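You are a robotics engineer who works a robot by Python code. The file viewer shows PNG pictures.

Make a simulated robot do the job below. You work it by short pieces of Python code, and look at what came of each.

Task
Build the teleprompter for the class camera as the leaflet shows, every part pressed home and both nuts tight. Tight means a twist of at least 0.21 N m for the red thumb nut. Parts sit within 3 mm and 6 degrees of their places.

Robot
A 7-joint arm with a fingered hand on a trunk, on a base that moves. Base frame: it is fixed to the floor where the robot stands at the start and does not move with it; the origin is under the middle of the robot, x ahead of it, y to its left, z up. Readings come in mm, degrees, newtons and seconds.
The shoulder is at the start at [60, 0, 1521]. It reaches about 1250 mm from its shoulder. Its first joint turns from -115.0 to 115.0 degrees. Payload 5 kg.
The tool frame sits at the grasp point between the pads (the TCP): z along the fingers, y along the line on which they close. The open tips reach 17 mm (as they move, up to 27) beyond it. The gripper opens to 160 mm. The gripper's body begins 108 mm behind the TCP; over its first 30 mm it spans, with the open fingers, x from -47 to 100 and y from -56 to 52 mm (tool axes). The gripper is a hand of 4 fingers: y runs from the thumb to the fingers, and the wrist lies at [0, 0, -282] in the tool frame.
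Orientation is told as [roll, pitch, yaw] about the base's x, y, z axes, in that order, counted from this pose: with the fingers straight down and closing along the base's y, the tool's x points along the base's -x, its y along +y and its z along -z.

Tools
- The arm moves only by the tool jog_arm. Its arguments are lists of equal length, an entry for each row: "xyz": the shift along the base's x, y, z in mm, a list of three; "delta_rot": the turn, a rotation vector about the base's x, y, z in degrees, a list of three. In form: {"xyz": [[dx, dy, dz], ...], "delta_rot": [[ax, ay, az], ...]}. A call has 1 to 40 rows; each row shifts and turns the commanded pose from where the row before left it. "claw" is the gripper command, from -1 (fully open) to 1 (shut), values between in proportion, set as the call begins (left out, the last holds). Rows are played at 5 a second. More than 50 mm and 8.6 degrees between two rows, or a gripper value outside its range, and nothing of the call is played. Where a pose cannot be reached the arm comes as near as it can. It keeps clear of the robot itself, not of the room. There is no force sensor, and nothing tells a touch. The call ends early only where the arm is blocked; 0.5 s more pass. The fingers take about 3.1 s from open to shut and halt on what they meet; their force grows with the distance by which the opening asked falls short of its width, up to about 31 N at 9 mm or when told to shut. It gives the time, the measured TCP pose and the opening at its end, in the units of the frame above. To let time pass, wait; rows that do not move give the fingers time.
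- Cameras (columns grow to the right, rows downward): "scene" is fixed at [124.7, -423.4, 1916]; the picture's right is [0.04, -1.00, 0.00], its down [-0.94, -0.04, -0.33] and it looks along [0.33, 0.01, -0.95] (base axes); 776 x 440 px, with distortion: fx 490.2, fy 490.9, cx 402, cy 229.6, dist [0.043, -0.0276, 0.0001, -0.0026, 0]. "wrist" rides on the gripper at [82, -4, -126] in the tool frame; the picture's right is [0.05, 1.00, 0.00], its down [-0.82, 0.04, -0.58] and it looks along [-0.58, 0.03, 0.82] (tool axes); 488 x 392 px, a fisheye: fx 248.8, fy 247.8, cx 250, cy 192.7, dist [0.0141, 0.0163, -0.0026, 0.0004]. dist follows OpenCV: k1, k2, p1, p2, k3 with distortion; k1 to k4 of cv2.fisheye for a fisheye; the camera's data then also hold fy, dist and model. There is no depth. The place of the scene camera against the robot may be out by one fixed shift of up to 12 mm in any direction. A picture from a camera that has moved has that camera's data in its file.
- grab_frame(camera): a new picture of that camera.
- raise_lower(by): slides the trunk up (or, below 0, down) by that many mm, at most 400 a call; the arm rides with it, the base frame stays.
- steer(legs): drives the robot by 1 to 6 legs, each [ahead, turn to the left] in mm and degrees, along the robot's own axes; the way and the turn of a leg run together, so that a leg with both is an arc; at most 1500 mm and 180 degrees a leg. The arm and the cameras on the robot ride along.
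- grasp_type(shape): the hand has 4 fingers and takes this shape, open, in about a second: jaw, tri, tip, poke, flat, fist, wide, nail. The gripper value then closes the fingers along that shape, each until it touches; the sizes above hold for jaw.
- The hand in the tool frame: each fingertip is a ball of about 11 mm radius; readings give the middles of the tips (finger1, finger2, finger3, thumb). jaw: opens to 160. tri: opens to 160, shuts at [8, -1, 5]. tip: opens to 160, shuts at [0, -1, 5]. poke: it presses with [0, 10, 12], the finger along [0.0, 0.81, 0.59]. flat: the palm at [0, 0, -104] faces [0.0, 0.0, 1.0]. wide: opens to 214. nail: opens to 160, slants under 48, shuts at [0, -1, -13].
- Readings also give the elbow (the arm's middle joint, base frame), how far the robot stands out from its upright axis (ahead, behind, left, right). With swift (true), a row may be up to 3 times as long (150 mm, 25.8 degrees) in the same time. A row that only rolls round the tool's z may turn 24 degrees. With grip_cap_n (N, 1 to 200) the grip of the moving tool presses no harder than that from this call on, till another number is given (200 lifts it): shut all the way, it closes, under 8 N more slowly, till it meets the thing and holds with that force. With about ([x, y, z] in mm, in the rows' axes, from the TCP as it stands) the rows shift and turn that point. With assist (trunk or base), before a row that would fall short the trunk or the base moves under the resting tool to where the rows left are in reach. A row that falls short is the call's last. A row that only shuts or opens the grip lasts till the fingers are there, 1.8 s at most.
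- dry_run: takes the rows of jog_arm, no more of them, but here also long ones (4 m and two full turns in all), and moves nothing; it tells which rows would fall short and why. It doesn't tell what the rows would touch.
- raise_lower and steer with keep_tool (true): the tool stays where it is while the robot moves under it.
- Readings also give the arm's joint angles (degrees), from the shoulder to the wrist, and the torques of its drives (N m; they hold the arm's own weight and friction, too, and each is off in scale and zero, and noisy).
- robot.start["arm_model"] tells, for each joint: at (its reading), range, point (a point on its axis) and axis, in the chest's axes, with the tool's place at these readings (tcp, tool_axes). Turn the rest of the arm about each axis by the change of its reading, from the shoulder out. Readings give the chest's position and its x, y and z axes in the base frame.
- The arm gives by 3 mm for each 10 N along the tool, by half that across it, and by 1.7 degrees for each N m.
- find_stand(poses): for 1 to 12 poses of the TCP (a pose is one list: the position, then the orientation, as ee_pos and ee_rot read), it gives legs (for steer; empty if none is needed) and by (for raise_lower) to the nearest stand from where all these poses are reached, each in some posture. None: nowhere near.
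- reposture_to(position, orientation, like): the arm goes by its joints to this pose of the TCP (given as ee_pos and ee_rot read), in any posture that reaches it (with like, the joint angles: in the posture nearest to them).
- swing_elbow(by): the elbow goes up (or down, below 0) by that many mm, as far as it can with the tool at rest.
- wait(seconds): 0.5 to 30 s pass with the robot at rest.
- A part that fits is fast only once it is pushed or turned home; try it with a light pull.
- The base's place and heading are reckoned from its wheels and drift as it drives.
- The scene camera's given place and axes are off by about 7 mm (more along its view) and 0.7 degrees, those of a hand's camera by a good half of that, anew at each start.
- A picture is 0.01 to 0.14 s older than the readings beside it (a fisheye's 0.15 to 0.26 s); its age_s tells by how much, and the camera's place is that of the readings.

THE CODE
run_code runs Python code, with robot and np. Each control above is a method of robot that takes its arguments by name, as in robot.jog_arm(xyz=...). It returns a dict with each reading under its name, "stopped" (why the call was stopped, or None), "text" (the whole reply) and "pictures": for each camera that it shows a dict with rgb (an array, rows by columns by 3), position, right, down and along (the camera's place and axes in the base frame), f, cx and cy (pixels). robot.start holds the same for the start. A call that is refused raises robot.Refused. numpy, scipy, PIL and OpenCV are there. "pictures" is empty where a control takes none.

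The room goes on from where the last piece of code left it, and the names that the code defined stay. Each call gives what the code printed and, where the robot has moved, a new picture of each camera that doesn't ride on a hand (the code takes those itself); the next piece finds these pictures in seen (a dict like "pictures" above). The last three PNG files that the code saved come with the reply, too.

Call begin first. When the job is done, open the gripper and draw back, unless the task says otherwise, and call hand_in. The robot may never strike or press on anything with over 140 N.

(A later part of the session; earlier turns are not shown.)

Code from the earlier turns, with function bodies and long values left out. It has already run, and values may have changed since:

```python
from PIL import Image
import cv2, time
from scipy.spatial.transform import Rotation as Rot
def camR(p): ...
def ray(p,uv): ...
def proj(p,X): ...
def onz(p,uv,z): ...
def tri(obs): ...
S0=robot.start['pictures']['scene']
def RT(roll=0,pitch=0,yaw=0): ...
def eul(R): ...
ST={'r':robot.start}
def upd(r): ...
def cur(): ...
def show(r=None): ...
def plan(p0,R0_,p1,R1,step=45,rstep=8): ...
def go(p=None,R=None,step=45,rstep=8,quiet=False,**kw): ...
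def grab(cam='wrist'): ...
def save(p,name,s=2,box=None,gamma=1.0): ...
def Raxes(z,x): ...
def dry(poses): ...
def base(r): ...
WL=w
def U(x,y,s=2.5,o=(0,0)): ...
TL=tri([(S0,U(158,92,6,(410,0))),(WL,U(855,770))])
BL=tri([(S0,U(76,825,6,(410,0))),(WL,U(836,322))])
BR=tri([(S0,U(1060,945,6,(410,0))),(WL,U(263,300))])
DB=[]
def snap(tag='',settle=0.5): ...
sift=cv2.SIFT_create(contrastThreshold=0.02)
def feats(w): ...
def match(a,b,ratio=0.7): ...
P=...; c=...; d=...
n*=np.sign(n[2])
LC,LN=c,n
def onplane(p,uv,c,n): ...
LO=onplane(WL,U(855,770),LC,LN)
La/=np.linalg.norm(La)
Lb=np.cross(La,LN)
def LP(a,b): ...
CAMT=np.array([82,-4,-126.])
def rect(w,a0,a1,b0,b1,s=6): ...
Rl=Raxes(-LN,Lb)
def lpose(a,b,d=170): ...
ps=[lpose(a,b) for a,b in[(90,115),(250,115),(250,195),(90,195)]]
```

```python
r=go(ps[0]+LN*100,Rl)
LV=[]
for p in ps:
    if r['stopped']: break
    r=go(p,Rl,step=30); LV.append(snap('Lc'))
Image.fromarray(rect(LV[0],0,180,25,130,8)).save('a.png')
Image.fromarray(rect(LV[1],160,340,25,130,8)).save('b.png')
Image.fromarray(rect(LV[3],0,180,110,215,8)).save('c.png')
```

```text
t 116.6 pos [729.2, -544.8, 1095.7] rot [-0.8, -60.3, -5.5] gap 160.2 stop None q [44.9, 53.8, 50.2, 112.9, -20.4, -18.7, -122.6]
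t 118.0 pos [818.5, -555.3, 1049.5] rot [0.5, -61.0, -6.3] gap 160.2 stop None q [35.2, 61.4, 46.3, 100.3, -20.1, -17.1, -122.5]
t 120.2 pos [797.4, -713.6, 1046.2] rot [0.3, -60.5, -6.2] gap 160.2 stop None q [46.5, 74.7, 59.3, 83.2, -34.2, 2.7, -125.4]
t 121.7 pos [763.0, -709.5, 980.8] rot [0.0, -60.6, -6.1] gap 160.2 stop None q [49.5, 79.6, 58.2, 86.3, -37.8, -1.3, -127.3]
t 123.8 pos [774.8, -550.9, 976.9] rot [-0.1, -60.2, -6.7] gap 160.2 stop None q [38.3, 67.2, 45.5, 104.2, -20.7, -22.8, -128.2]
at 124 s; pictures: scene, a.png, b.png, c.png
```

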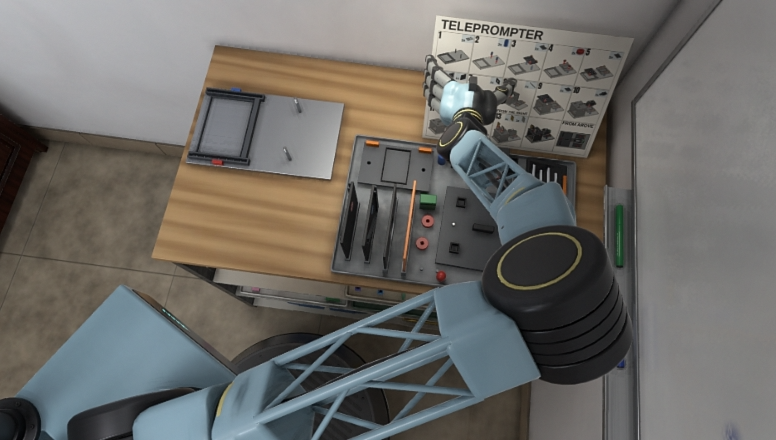

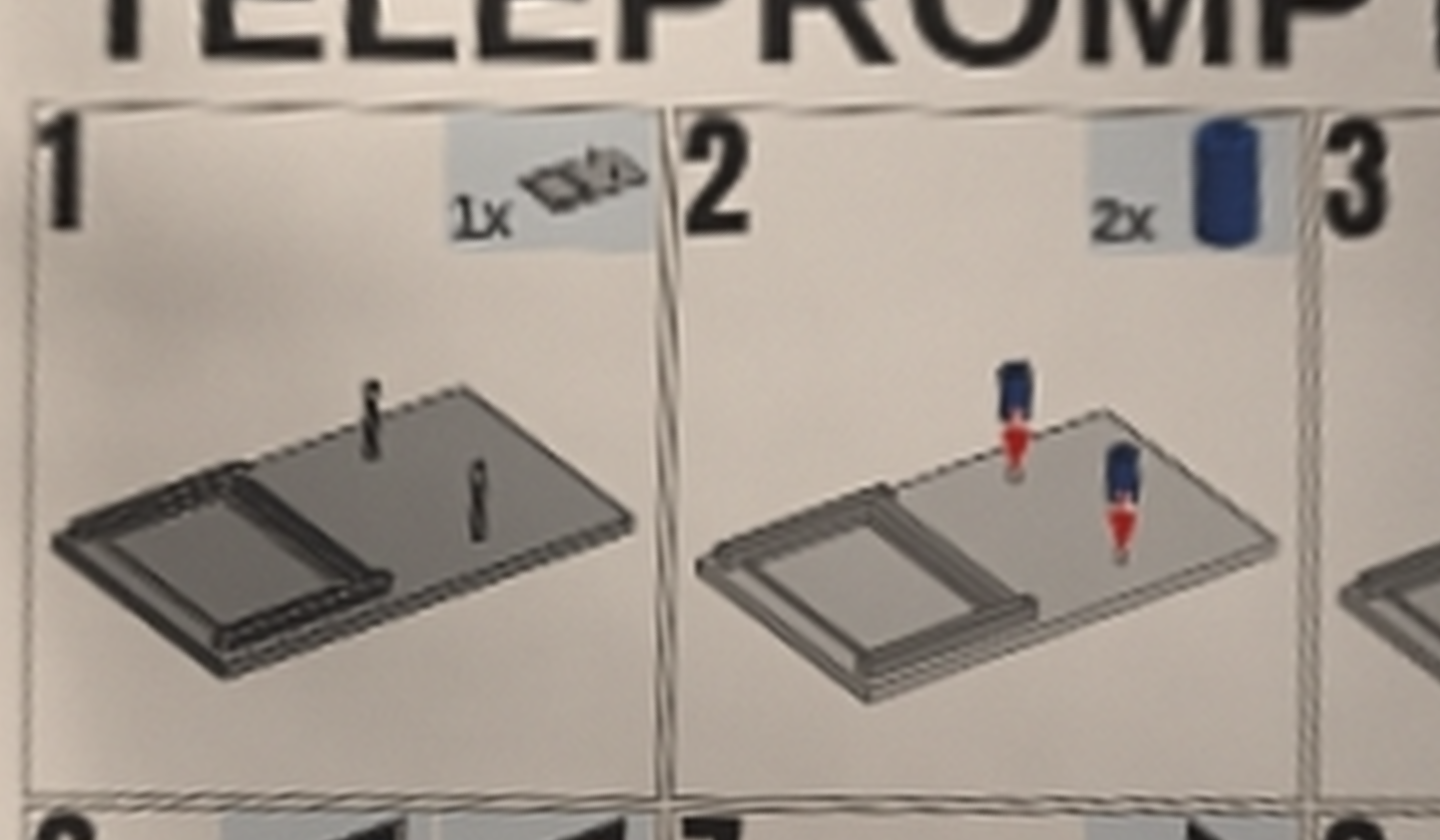

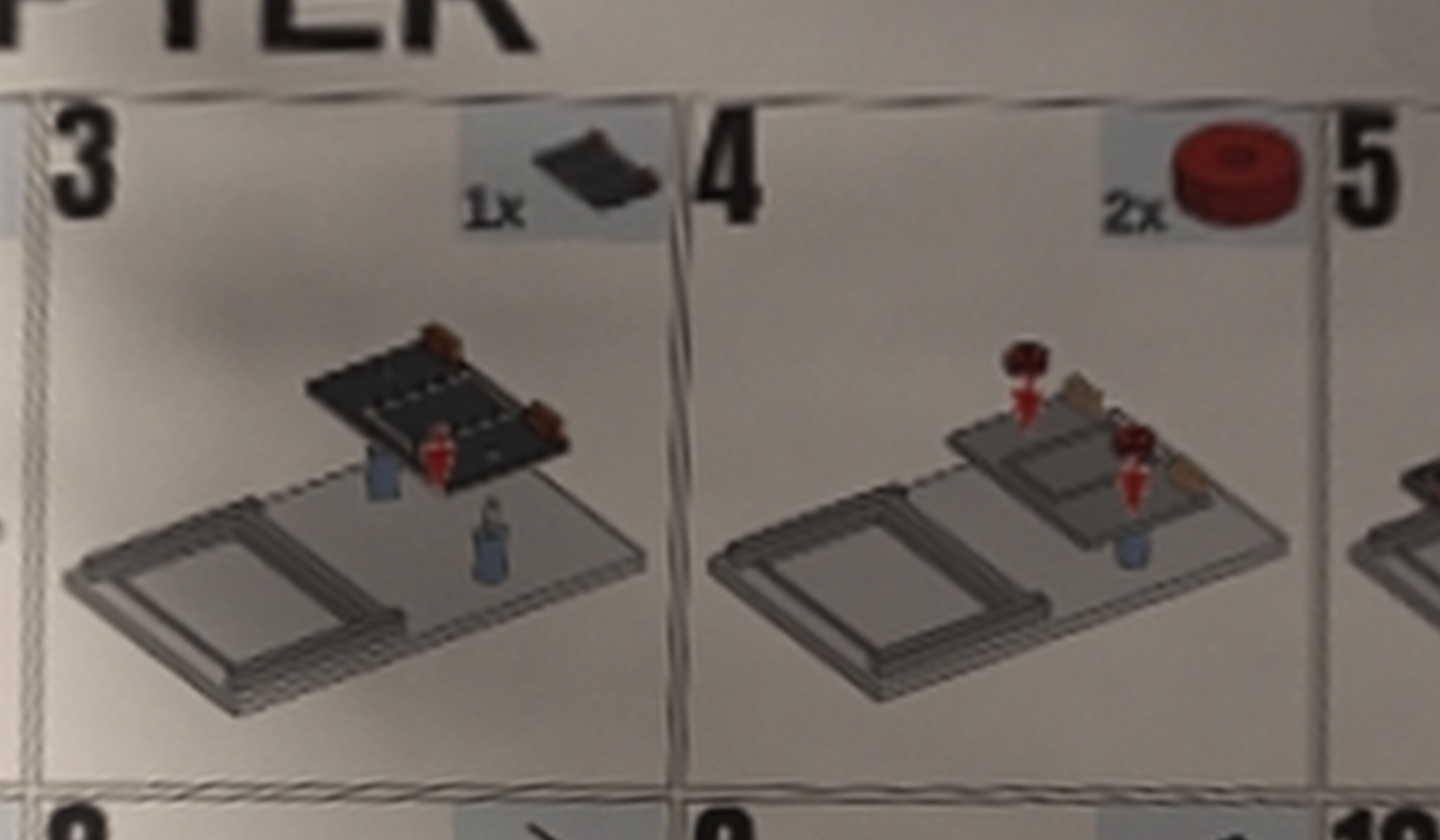

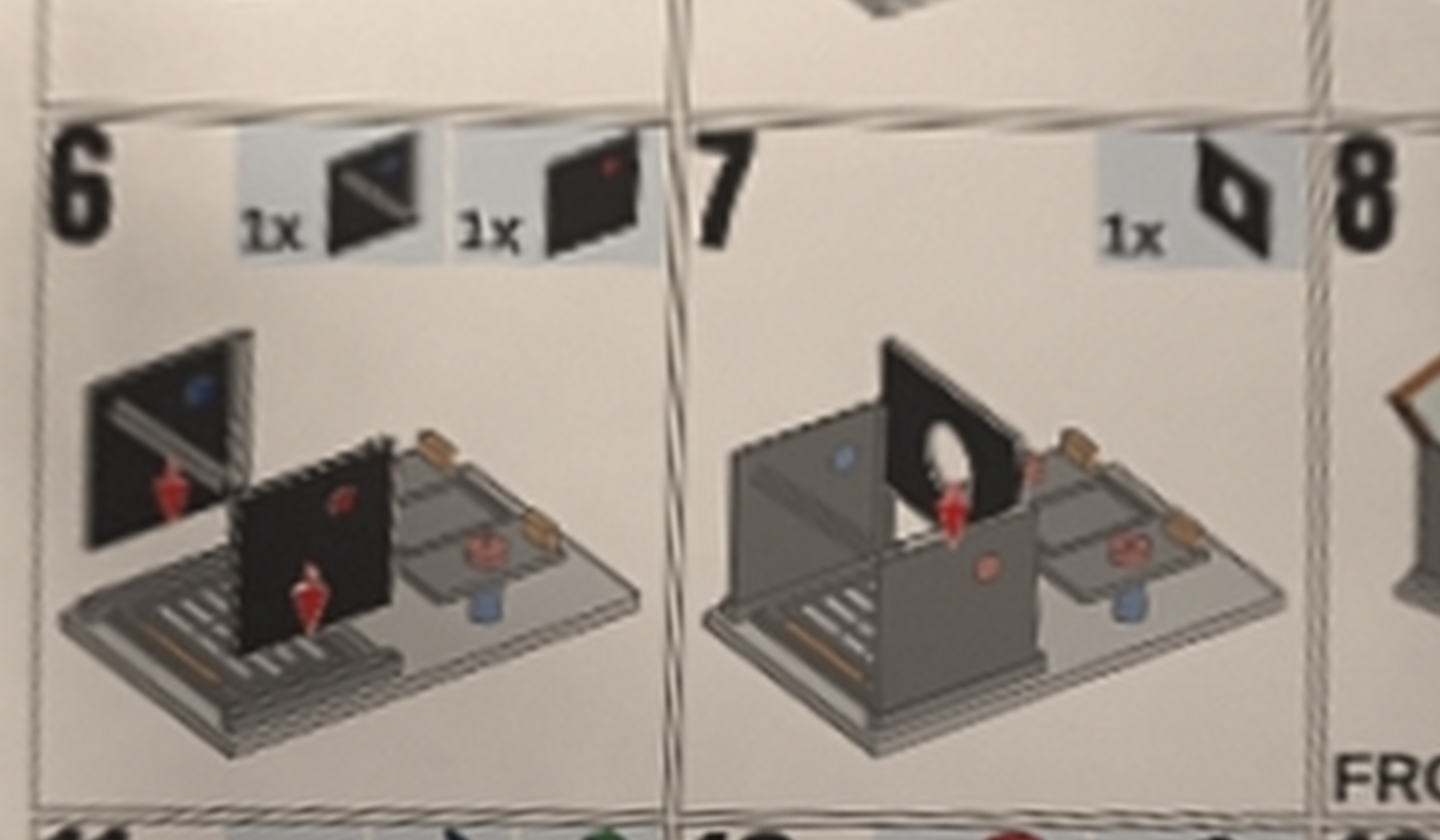

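```python
def show(r=None):
    r=r or ST['r']
    print('t',r['time'],'pos',r['ee_pos'],'rot',r['ee_rot'],'gap',r['finger_gap'],'stop',r['stopped'],'q',r['joint angles'],'elb',r['elbow'])
def auto(a,lo=0.5,hi=99.5,g=0.8):
    a=a.astype(float); l,h=np.percentile(a,[lo,hi]); return (255*np.clip((a-l)/(h-l),0,1)**g).astype(np.uint8)
Image.fromarray(auto(rect(LV[2],160,340,110,215,8))).save('a.png')
show()
Rl2=RT(0,-35,-6.2)
def lpose2(a,b,R,d=170,ang=15):
    # view ray 'ang' degrees from tool z towards -x
    v=R@np.array([-np.sin(np.radians(ang)),0,np.cos(np.radians(ang))])
    return LP(a,b)-v*d-R@CAMT
def clear(p,R):
    pts=np.array([[x,y,z] for x in(-45,45) for y in(-106,101) for z in(17,-100)]+[[110,0,-126]])
    X=p+pts@R.T; return ((X-LC)@LN).min(),X[:,2].min(),X[:,1].min()
for a in (60,150,240):
    p=lpose2(a,250,Rl2,200,10); print(p,clear(p,Rl2))
```

```text
t 124.3 pos [775.3, -550.6, 976.7] rot [0.0, -60.2, -6.6] gap 160.2 stop None q [38.3, 67.2, 45.5, 104.1, -20.9, -22.6, -128.2] elb [201.1, -560.2, 1440.9]
[ 749.4 -517.8  922.3] (np.float64(8.976181536499002), np.float64(882.5920416412773), np.float64(-628.2125030585354))
[ 739.7 -607.3  922.3] (np.float64(8.97618153649901), np.float64(882.5920416412773), np.float64(-717.6850455642393))
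[ 729.9 -696.7  922.3] (np.float64(8.976181536499027), np.float64(882.5920416412773), np.float64(-807.1575880699431))
at 124 s; pictures: a.png
```

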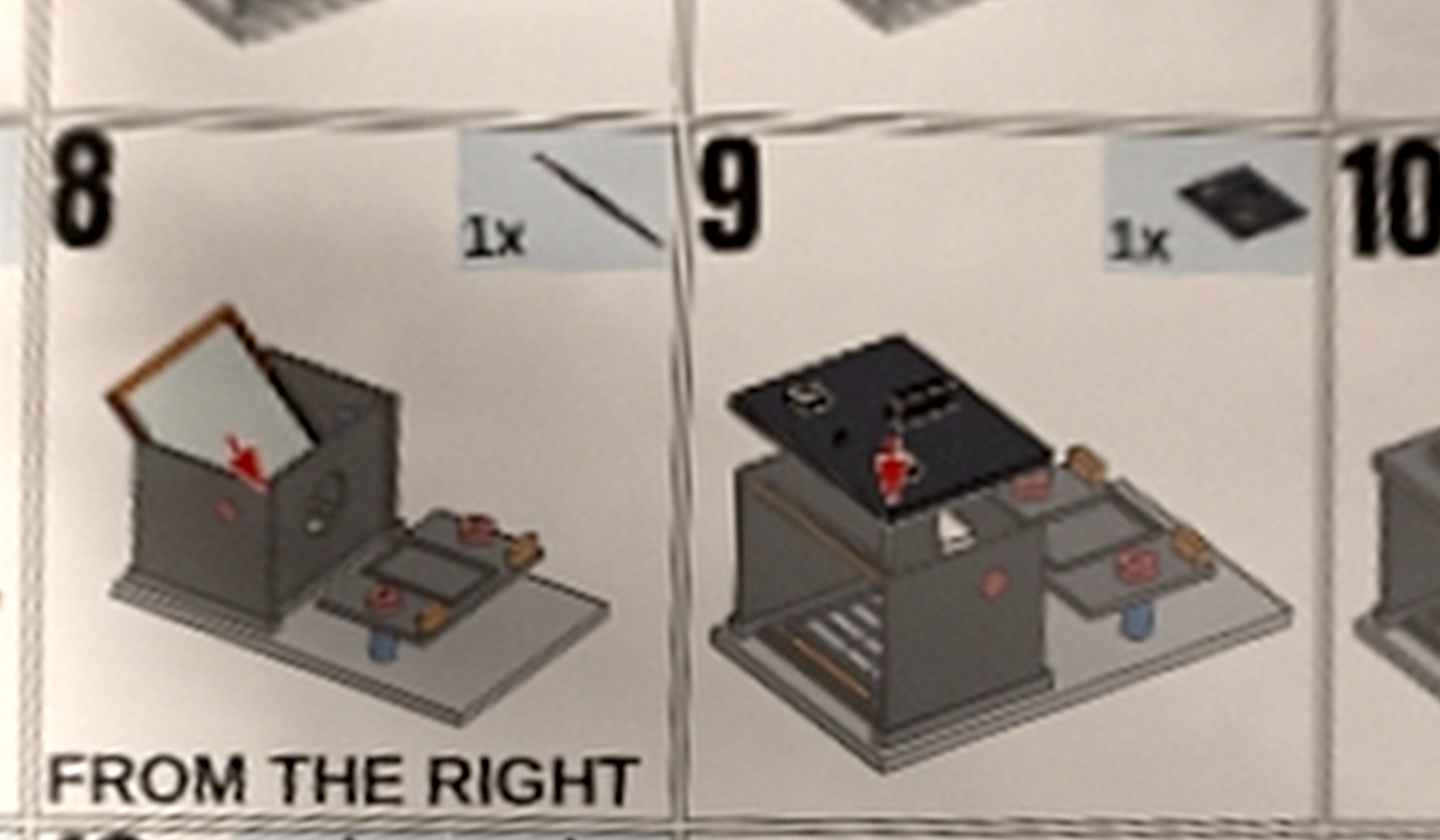

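```python
Rl2=RT(0,-42,-6.2)
ps=[lpose2(a,252,Rl2,192,4) for a in (50,130,210,270)]
for p in ps: print(p,clear(p,Rl2), p+Rl2@CAMT)
dry([(p,Rl2) for p in ps])
```

```text
[ 758.5 -508.7  930. ] (np.float64(9.97172865681412), np.float64(887.2089568178967), np.float64(-618.9551292338191)) [ 613.7 -497.   968.7]
[ 749.9 -588.3  930. ] (np.float64(9.971728656814156), np.float64(887.2089568178967), np.float64(-698.4862781277781)) [ 605.1 -576.6  968.7]
[ 741.3 -667.8  930. ] (np.float64(9.971728656814191), np.float64(887.2089568178967), np.float64(-778.017427021737)) [ 596.4 -656.1  968.7]
[ 734.8 -727.4  930. ] (np.float64(9.971728656814262), np.float64(887.2089568178967), np.float64(-837.6657886922063)) [ 589.9 -715.7  968.7]
every row is in reach
at 124 s; pictures: scene
```

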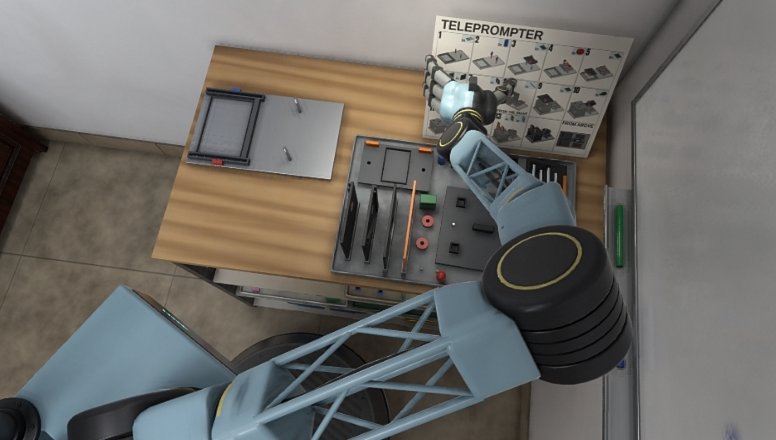

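```python
r=go(cur()[0]+LN*40,Rl2)
LV2=[]
for p in ps:
    if r['stopped']: break
    r=go(p+LN*10,Rl2,step=25); LV2.append(snap('Lc'))
Image.fromarray(auto(rect(LV2[0],0,95,203,298,12))).save('a.png')
Image.fromarray(auto(rect(LV2[1],80,175,203,298,12))).save('b.png')
Image.fromarray(auto(rect(LV2[2],160,255,203,298,12))).save('c.png')
```

```text
t 125.4 pos [740.9, -548.6, 996.1] rot [-0.2, -42.4, -6.0] gap 160.2 stop None q [29.1, 53.2, 34.5, 103.5, -9.1, -4.6, -124.5] elb [241.0, -484.1, 1547.1]
t 126.5 pos [751.1, -505.2, 935.1] rot [-0.4, -41.6, -5.9] gap 160.2 stop None q [23.5, 56.8, 30.9, 104.7, -4.1, -10.8, -127.8] elb [285.9, -479.1, 1518.4]
t 128.2 pos [741.9, -588.4, 934.4] rot [0.6, -41.9, -6.2] gap 160.2 stop None q [31.3, 61.1, 35.2, 97.2, -10.8, -3.0, -128.6] elb [242.4, -520.2, 1484.5]
t 129.9 pos [732.2, -667.8, 936.0] rot [0.0, -42.3, -6.4] gap 160.2 stop None q [36.7, 65.3, 38.7, 89.3, -15.2, 3.8, -130.6] elb [208.2, -551.9, 1450.4]
t 131.4 pos [725.5, -725.5, 935.3] rot [-0.1, -42.3, -5.9] gap 160.2 stop None q [40.0, 69.4, 42.1, 81.7, -17.9, 10.8, -133.4] elb [189.2, -570.5, 1417.6]
at 132 s; pictures: scene, a.png, b.png, c.png
```

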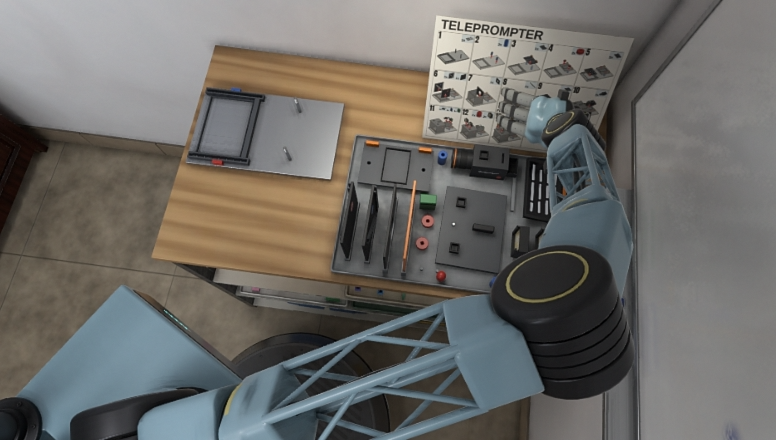

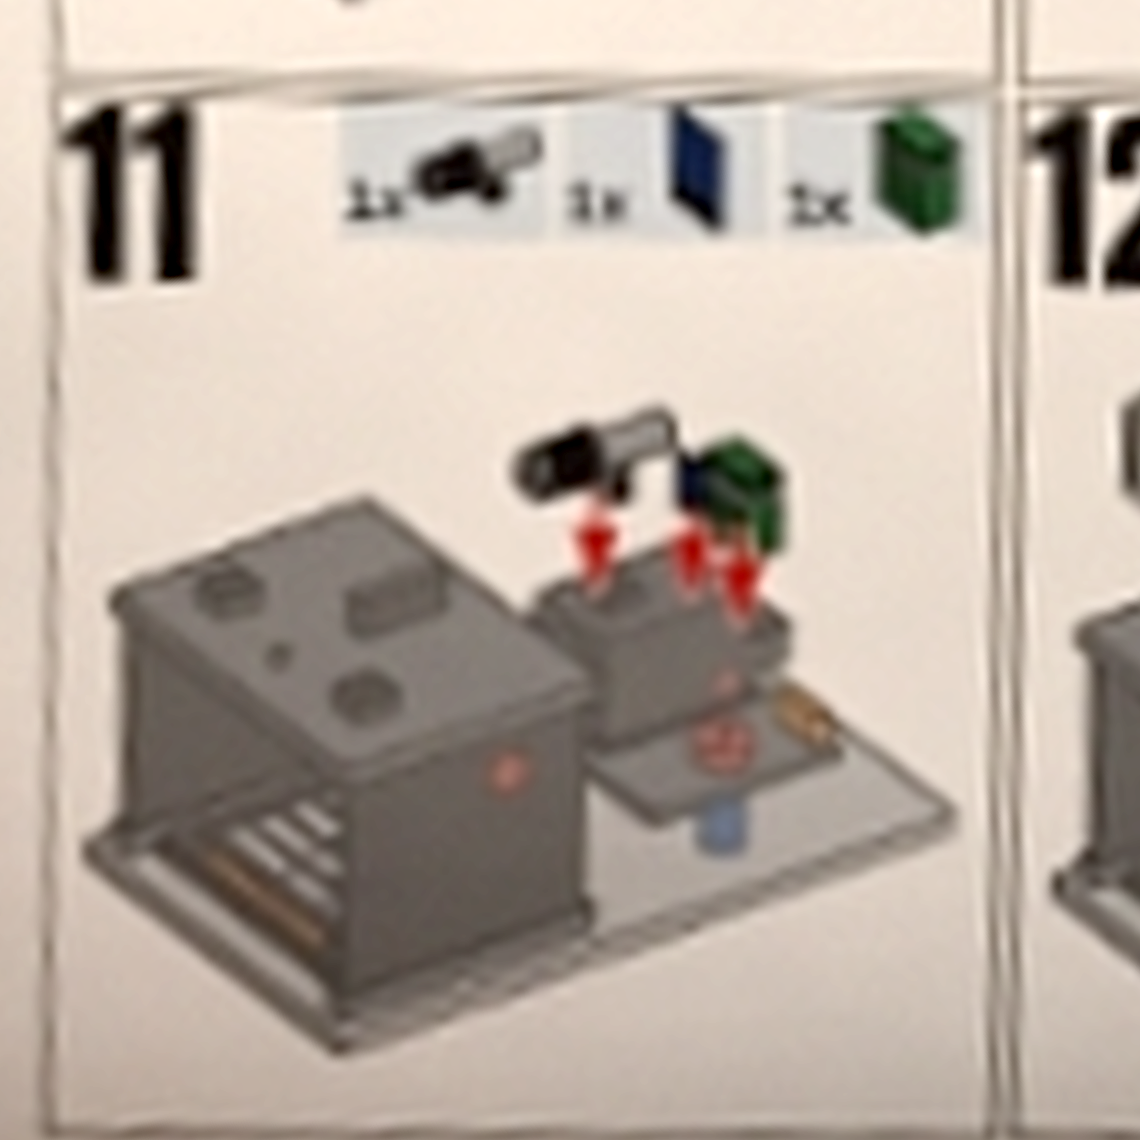

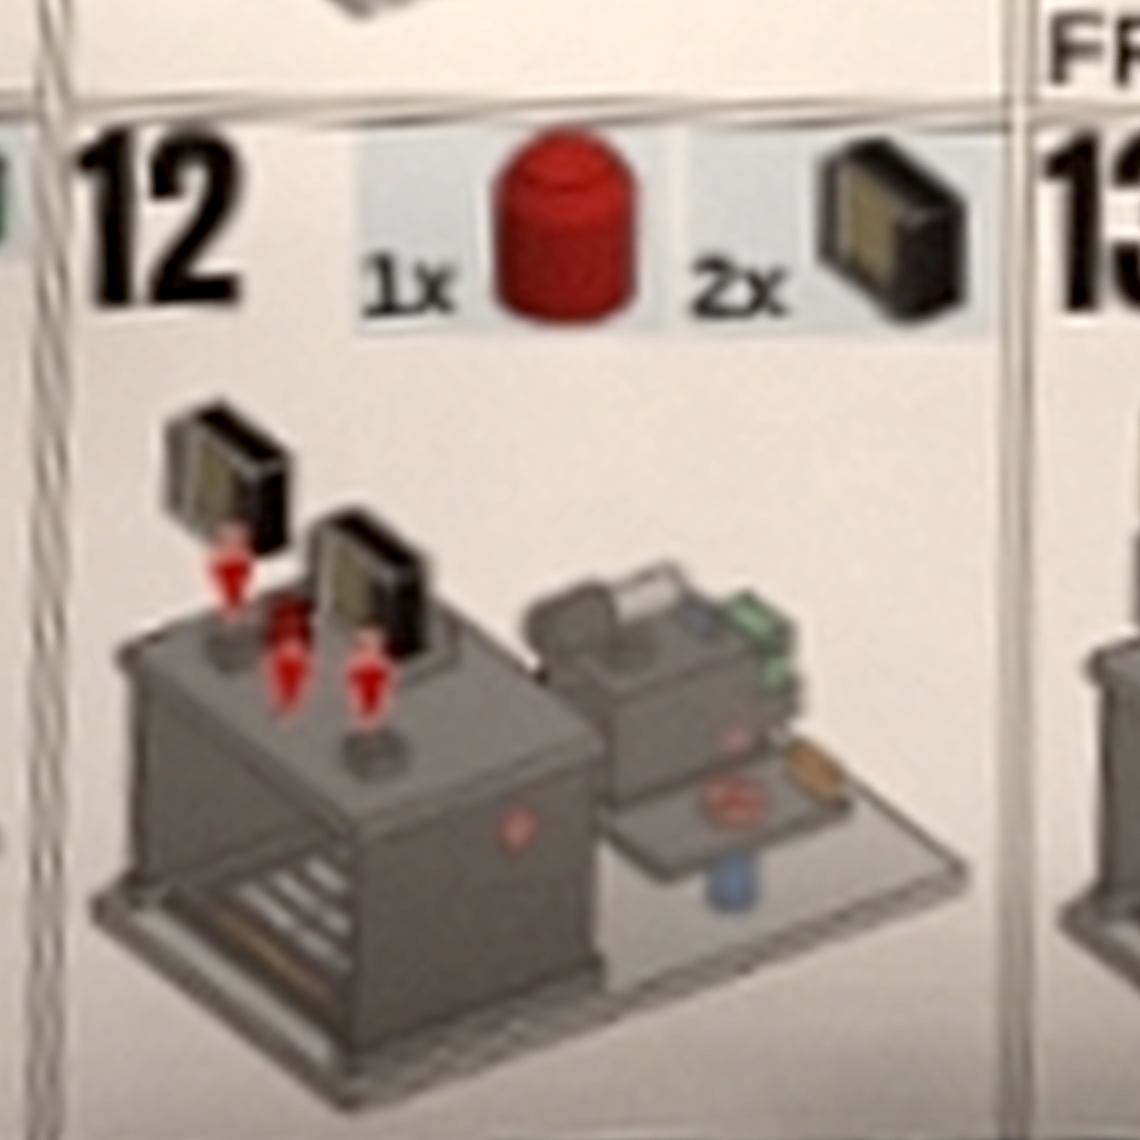

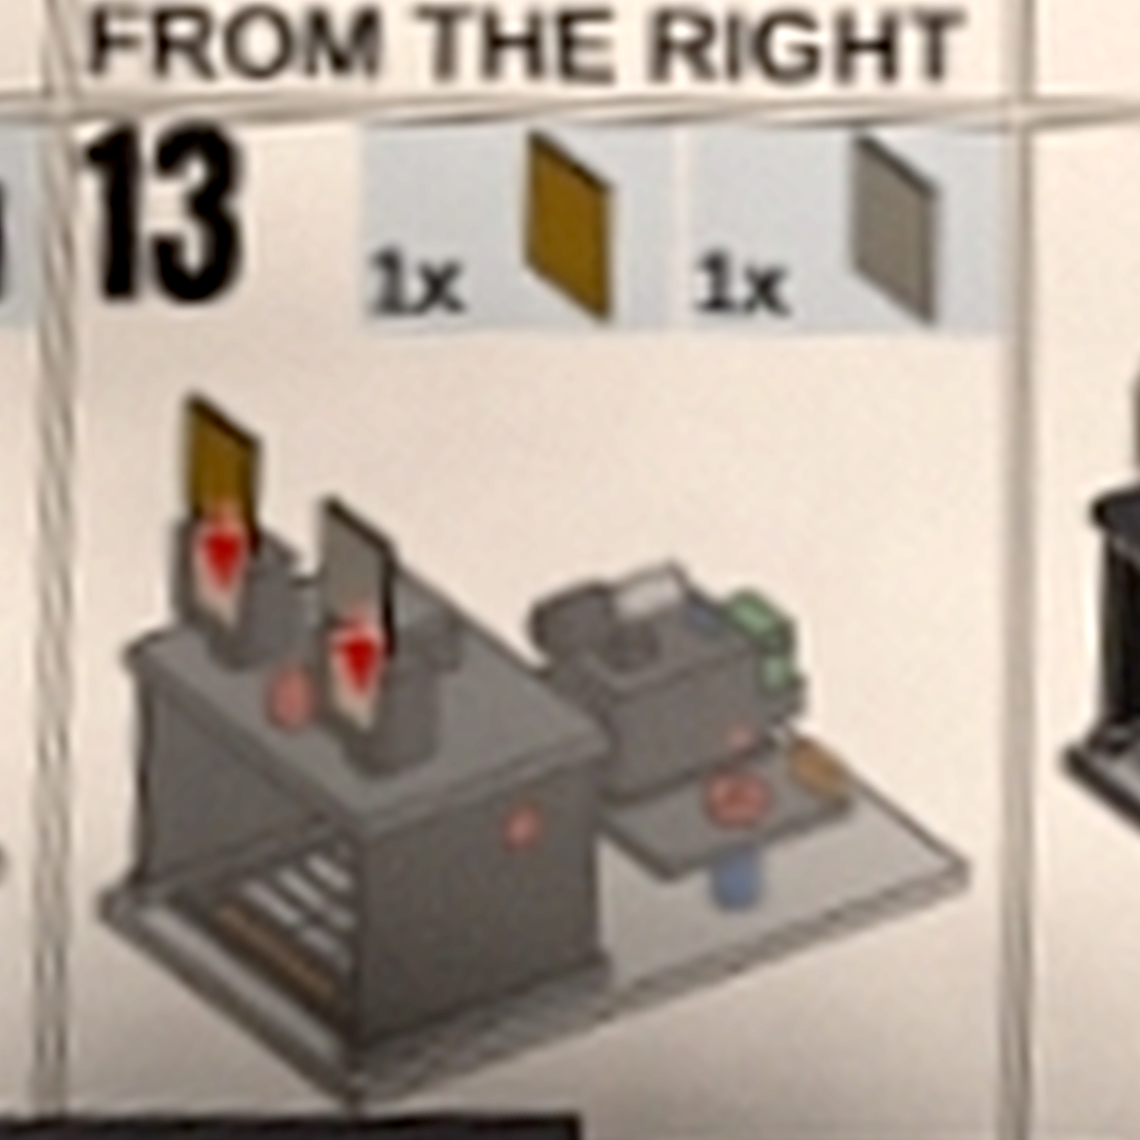

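```python
Image.fromarray(auto(rect(LV2[3],240,420,203,298,8),g=0.6)).save('a.png')
Rl3=RT(0,-50,-25)
ps=[lpose2(365,b,Rl3,235,8) for b in (165,85)]
for p in ps: print(p,clear(p,Rl3), p+Rl3@CAMT)
dry([(p,Rl3) for p in ps])
```

```text
[ 715.9 -804.9 1017.4] (np.float64(41.21377839644466), np.float64(972.0217154155371), np.float64(-918.7412740101183)) [ 578.9 -745.5 1035.6]
[ 755.  -809.2 1087. ] (np.float64(41.21377839644456), np.float64(1041.648607197374), np.float64(-923.0002923815453)) [ 618.1 -749.8 1105.2]
every row is in reach
at 132 s; pictures: scene, a.png
```

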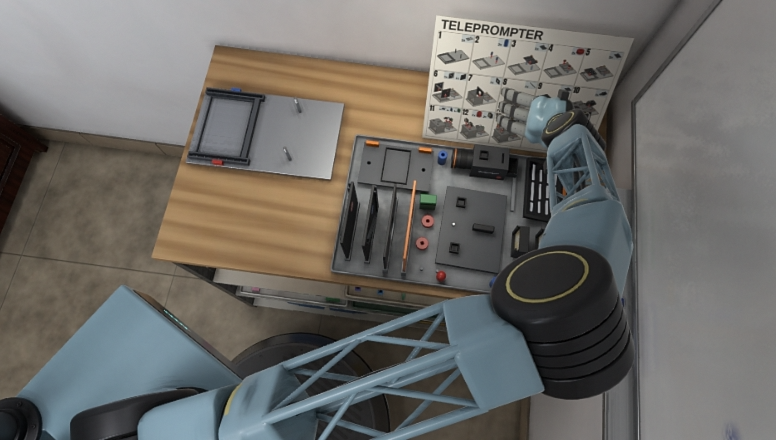

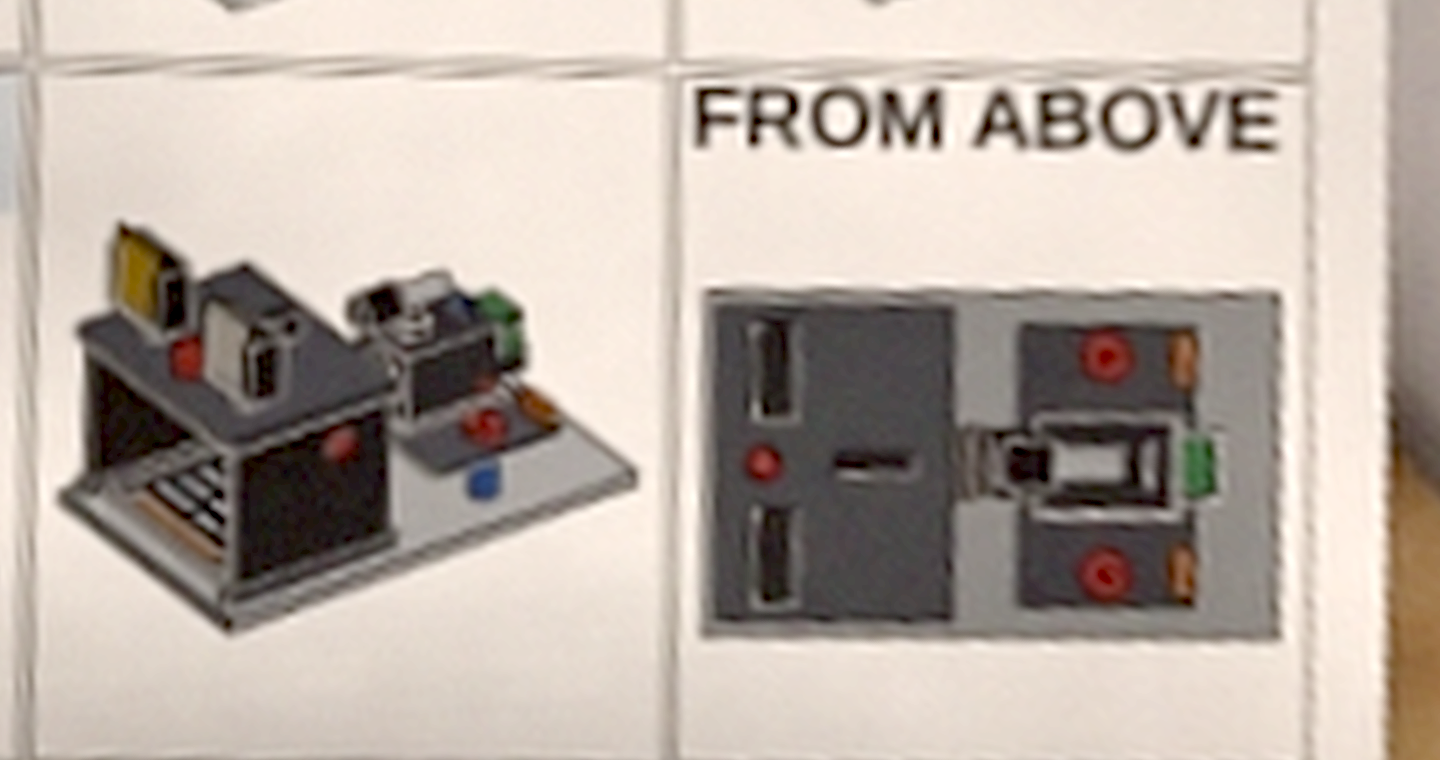

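```python
Image.fromarray(np.hstack([auto(rect(LV[1],322,412,33,128,8)),auto(rect(LV[2],322,412,118,213,8))])).save('a.png')
r=go([650,-620,1080],RT(0,-20,-6))
```

```text
t 133.4 pos [653.6, -619.3, 1078.0] rot [-0.2, -20.0, -6.3] gap 160.2 stop None q [27.5, 42.8, 27.6, 93.9, -12.4, 30.9, -118.2] elb [223.1, -434.1, 1611.7]
at 133 s; pictures: scene, a.png
```

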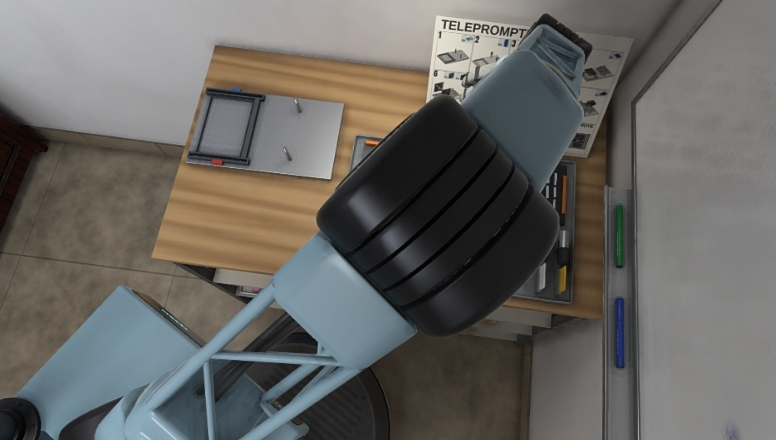

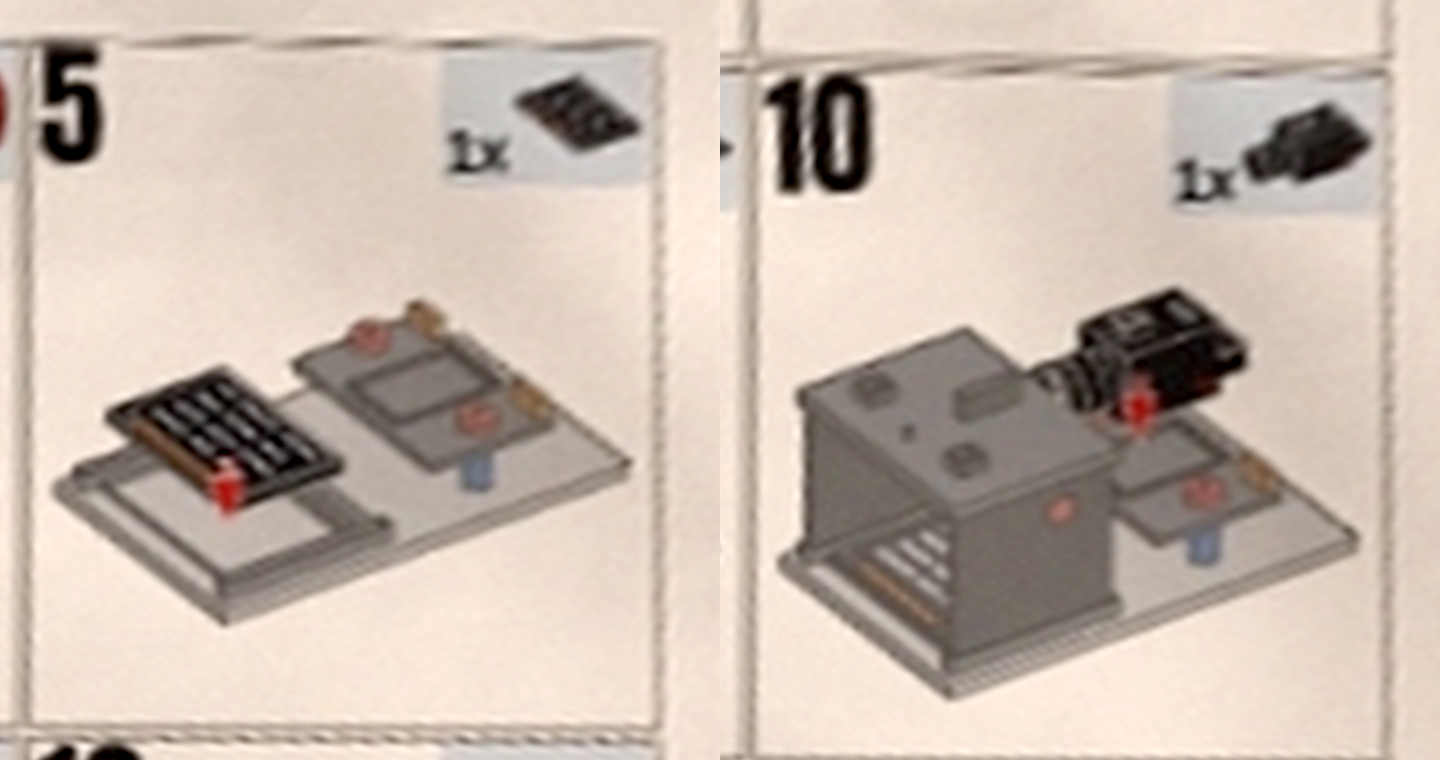

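```python
CMD={'p':cur()[0],'R':cur()[1]}
LOG=[]
def resync():
    CMD['p'],CMD['R']=cur()
def jog(xyz,dr,**kw):
    r=upd(robot.jog_arm(xyz=[list(map(float,x)) for x in xyz],delta_rot=[list(map(float,x)) for x in dr],**kw))
    if r['stopped'] or 'commanded pose is now' in r['text']:
        resync(); print('RESYNC',r['text'].splitlines()[-1])
    else:
        for x,d in zip(xyz,dr):
            CMD['p']=CMD['p']+np.array(x,float); CMD['R']=Rot.from_rotvec(d,degrees=True).as_matrix()@CMD['R']
    LOG.append((CMD['p'].copy(),CMD['R'].copy(),)+cur())
    return r
def go(p=None,R=None,step=45,rstep=8,quiet=False,**kw):
    p0,Rc=CMD['p'],CMD['R']
    p=p0 if p is None else np.array(p,float); R=Rc if R is None else R
    xyz,dr=plan(p0,Rc,p,R,step,rstep)
    for i in range(0,len(xyz),40):
        r=jog(xyz[i:i+40],dr[i:i+40],**kw)
        if r['stopped']: break
    if not quiet or r['stopped']: show(r)
    if r['stopped']: raise RuntimeError('stopped: '+str(r['stopped']))
    return r
_snap=snap
def snap(tag='',settle=0.5):
    w=_snap(tag,settle); w['cmd_p']=CMD['p'].copy(); w['cmd_R']=CMD['R'].copy(); return w
n0=len(DB)
for p,e in [([600,-680,1000],(0,15,-6)),([450,-690,1000],(0,15,-6)),([450,-520,1010],(0,15,-6)),([620,-480,1010],(0,15,-6)),([520,-300,1030],(0,15,-6)),
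            ([520,-400,1030],(0,15,-50)),([520,-500,1020],(0,15,-96)),([520,-700,1000],(0,15,-96)),([520,-600,1020],(0,15,-140)),([500,-600,1010],(0,10,-186)),([500,-400,1030],(0,10,-186))]:
    go(p,RT(*e)); snap('T')
def sheet(ws,name,s=1.0,cols=3,gamma=0.8):
    ims=[cv2.resize((255*(w['rgb']/255.)**gamma).astype(np.uint8),None,fx=s,fy=s,interpolation=cv2.INTER_CUBIC) for w in ws]
    for im,w in zip(ims,ws): cv2.putText(im,str(w['id']),(5,25),0,0.8,(255,255,0),2)
    while len(ims)%cols: ims.append(np.zeros_like(ims[0]))
    Image.fromarray(np.vstack([np.hstack(ims[i:i+cols]) for i in range(0,len(ims),cols)])).save(name)
sheet(DB[n0:n0+6],'a.png'); sheet(DB[n0+6:],'b.png')
```

```text
t 134.8 pos [599.4, -678.6, 1001.1] rot [0.6, 15.3, -5.8] gap 160.2 stop None q [14.5, 59.6, 14.4, 65.2, -21.7, 70.9, -114.8] elb [338.7, -454.0, 1489.6]
t 136.5 pos [446.6, -689.3, 999.9] rot [0.4, 15.2, -5.9] gap 160.2 stop None q [24.0, 49.2, 13.1, 87.0, -23.5, 58.5, -118.5] elb [251.9, -458.2, 1566.5]
t 138.2 pos [447.2, -518.1, 1011.6] rot [0.0, 15.2, -6.0] gap 160.2 stop None q [16.6, 38.8, 14.6, 108.0, -22.9, 49.6, -105.8] elb [260.3, -380.4, 1635.9]
t 139.9 pos [619.2, -478.9, 1010.8] rot [0.4, 15.7, -6.0] gap 160.2 stop None q [5.7, 49.0, 16.9, 87.2, -20.5, 61.9, -99.3] elb [352.6, -368.6, 1570.6]
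t 141.8 pos [517.7, -301.6, 1032.1] rot [0.3, 15.0, -5.9] gap 160.2 stop None q [0.6, 34.1, 20.1, 115.4, -18.5, 48.9, -87.0] elb [298.5, -283.2, 1663.1]
t 143.8 pos [515.2, -400.5, 1030.9] rot [0.2, 15.6, -50.1] gap 160.2 stop None q [8.4, 36.4, 13.2, 109.0, -3.5, 50.2, -68.9] elb [284.5, -335.4, 1649.3]
t 146.0 pos [517.4, -501.8, 1021.7] rot [0.4, 15.6, -95.8] gap 160.2 stop None q [13.5, 38.8, 5.5, 104.2, 12.2, 47.0, -47.1] elb [268.3, -374.0, 1634.2]
t 147.9 pos [517.3, -700.5, 998.6] rot [0.5, 15.7, -95.7] gap 160.2 stop None q [21.5, 53.9, 3.5, 76.0, 8.8, 62.0, -53.4] elb [275.2, -474.4, 1534.4]
t 150.0 pos [516.6, -599.9, 1019.7] rot [0.6, 15.3, -139.9] gap 160.2 stop None q [15.0, 40.2, -2.1, 101.3, 25.8, 41.2, -21.5] elb [265.6, -391.9, 1625.3]
t 152.1 pos [497.2, -600.3, 1010.2] rot [0.0, 10.6, 173.9] gap 160.2 stop None q [2.2, 37.9, -15.7, 109.0, 34.4, 30.7, 17.8] elb [301.6, -334.8, 1639.6]
t 154.0 pos [498.0, -402.2, 1028.6] rot [0.6, 10.4, 174.1] gap 160.2 stop None q [-14.1, 26.5, -15.1, 128.6, 35.1, 19.5, 29.4] elb [276.3, -217.9, 1699.0]
at 154 s; pictures: scene, a.png, b.png
```

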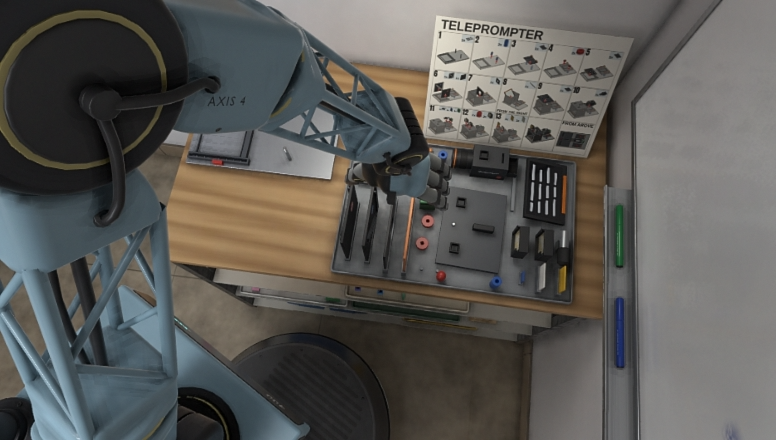

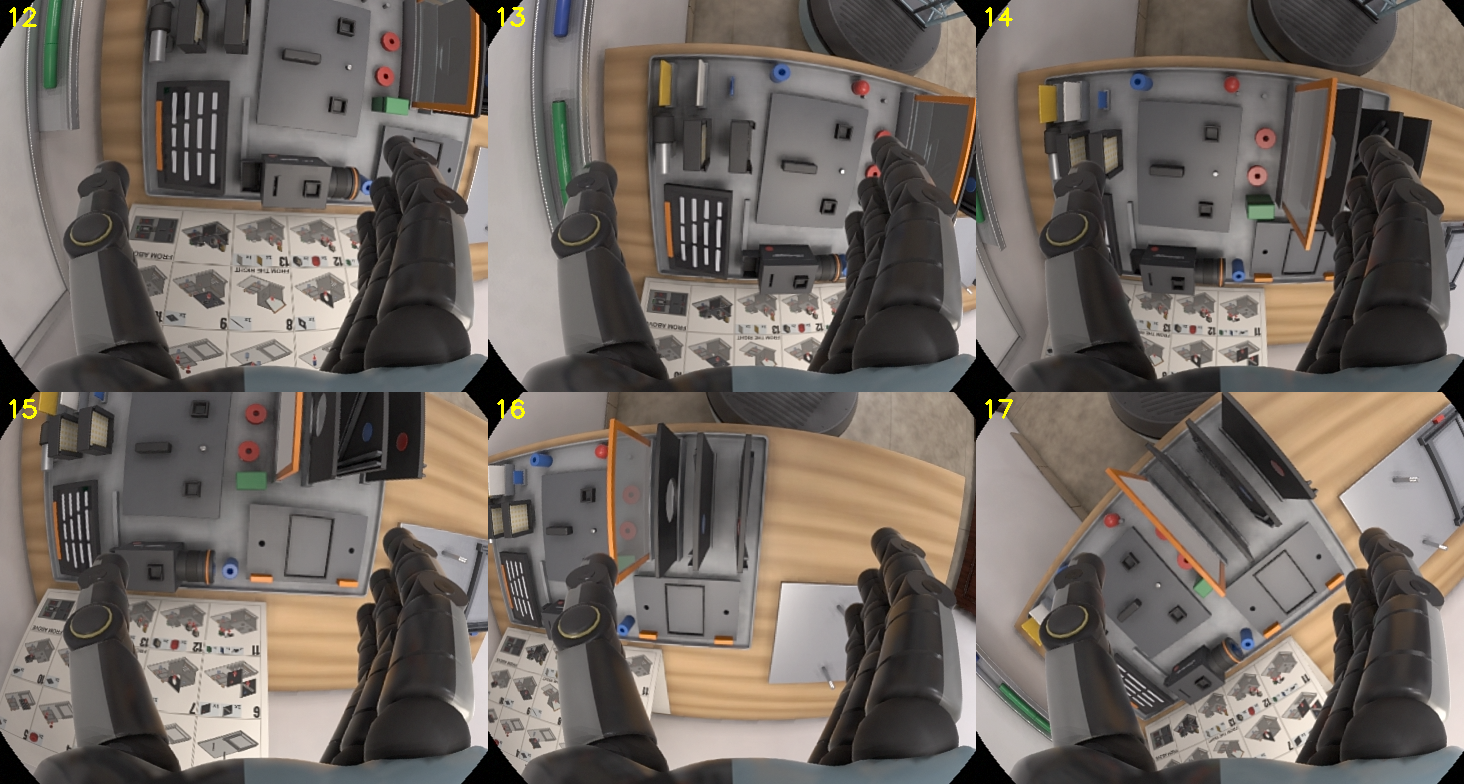

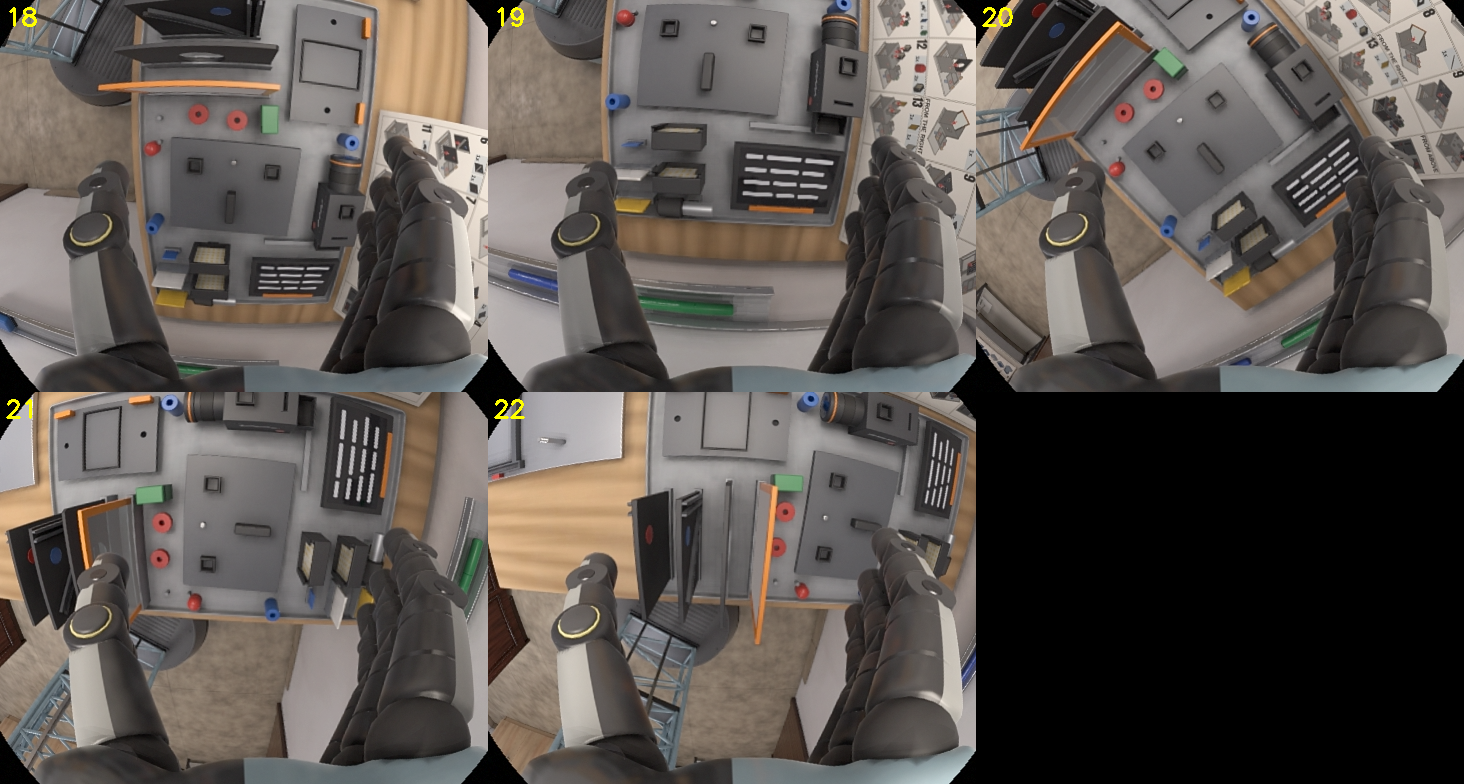

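```python
n0=len(DB)
go([600,-150,1040],RT(0,10,-186))
for p,e in [([740,-100,950],(0,15,-186)),([740,70,930],(0,15,-186)),([740,60,930],(0,20,-96)),([740,-110,930],(0,20,-96)),([720,-110,930],(0,15,-6)),([720,70,930],(0,15,-6)),([740,70,930],(0,15,60)),([740,-90,940],(0,15,60))]:
    go(p,RT(*e)); snap('B')
sheet(DB[n0:n0+4],'a.png',1.5,2); sheet(DB[n0+4:],'b.png',1.5,2)
```

```text
t 156.1 pos [598.4, -151.6, 1039.4] rot [0.5, 10.1, 174.1] gap 160.2 stop None q [-53.7, 28.2, -25.5, 126.0, 31.8, 20.7, 63.8] elb [295.8, -47.4, 1692.6]
t 157.5 pos [738.1, -97.2, 950.9] rot [0.1, 15.1, 174.1] gap 160.2 stop None q [-51.9, 44.8, -18.6, 108.6, 37.6, 16.3, 66.0] elb [405.2, -18.2, 1598.1]
t 159.3 pos [736.8, 69.9, 930.0] rot [0.2, 15.2, 174.0] gap 160.2 stop None q [-71.4, 50.0, -25.4, 103.8, 38.8, 19.2, 82.0] elb [376.1, 110.7, 1564.5]
t 162.6 pos [736.3, 59.6, 929.8] rot [0.6, 20.2, -95.4] gap 160.2 stop None q [-26.5, 52.0, 20.9, 97.7, 7.4, 28.3, 3.3] elb [455.7, -162.8, 1551.1]
t 164.3 pos [738.6, -111.1, 932.0] rot [0.5, 20.5, -95.7] gap 160.2 stop None q [-12.1, 52.3, 21.3, 97.1, 6.8, 33.5, -9.3] elb [428.5, -265.9, 1546.2]
t 167.6 pos [717.9, -109.4, 931.0] rot [0.2, 15.4, -5.7] gap 160.2 stop None q [-16.0, 58.1, 29.2, 86.6, -26.6, 58.5, -65.5] elb [463.9, -239.5, 1503.5]
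t 169.3 pos [714.7, 70.8, 931.7] rot [-0.1, 15.7, -6.0] gap 160.2 stop None q [-29.6, 59.8, 30.3, 83.0, -24.2, 59.2, -53.8] elb [486.3, -137.5, 1492.0]
t 172.3 pos [737.6, 70.8, 930.7] rot [0.1, 15.1, 59.9] gap 160.2 stop None q [-31.9, 62.2, 36.0, 81.9, -46.6, 64.8, -101.5] elb [496.6, -113.4, 1474.7]
t 174.6 pos [737.4, -90.6, 938.8] rot [0.2, 15.3, 60.0] gap 160.2 stop None q [-19.2, 58.3, 34.7, 88.8, -48.6, 60.8, -110.0] elb [468.1, -211.5, 1505.1]
at 175 s; pictures: scene, a.png, b.png
```

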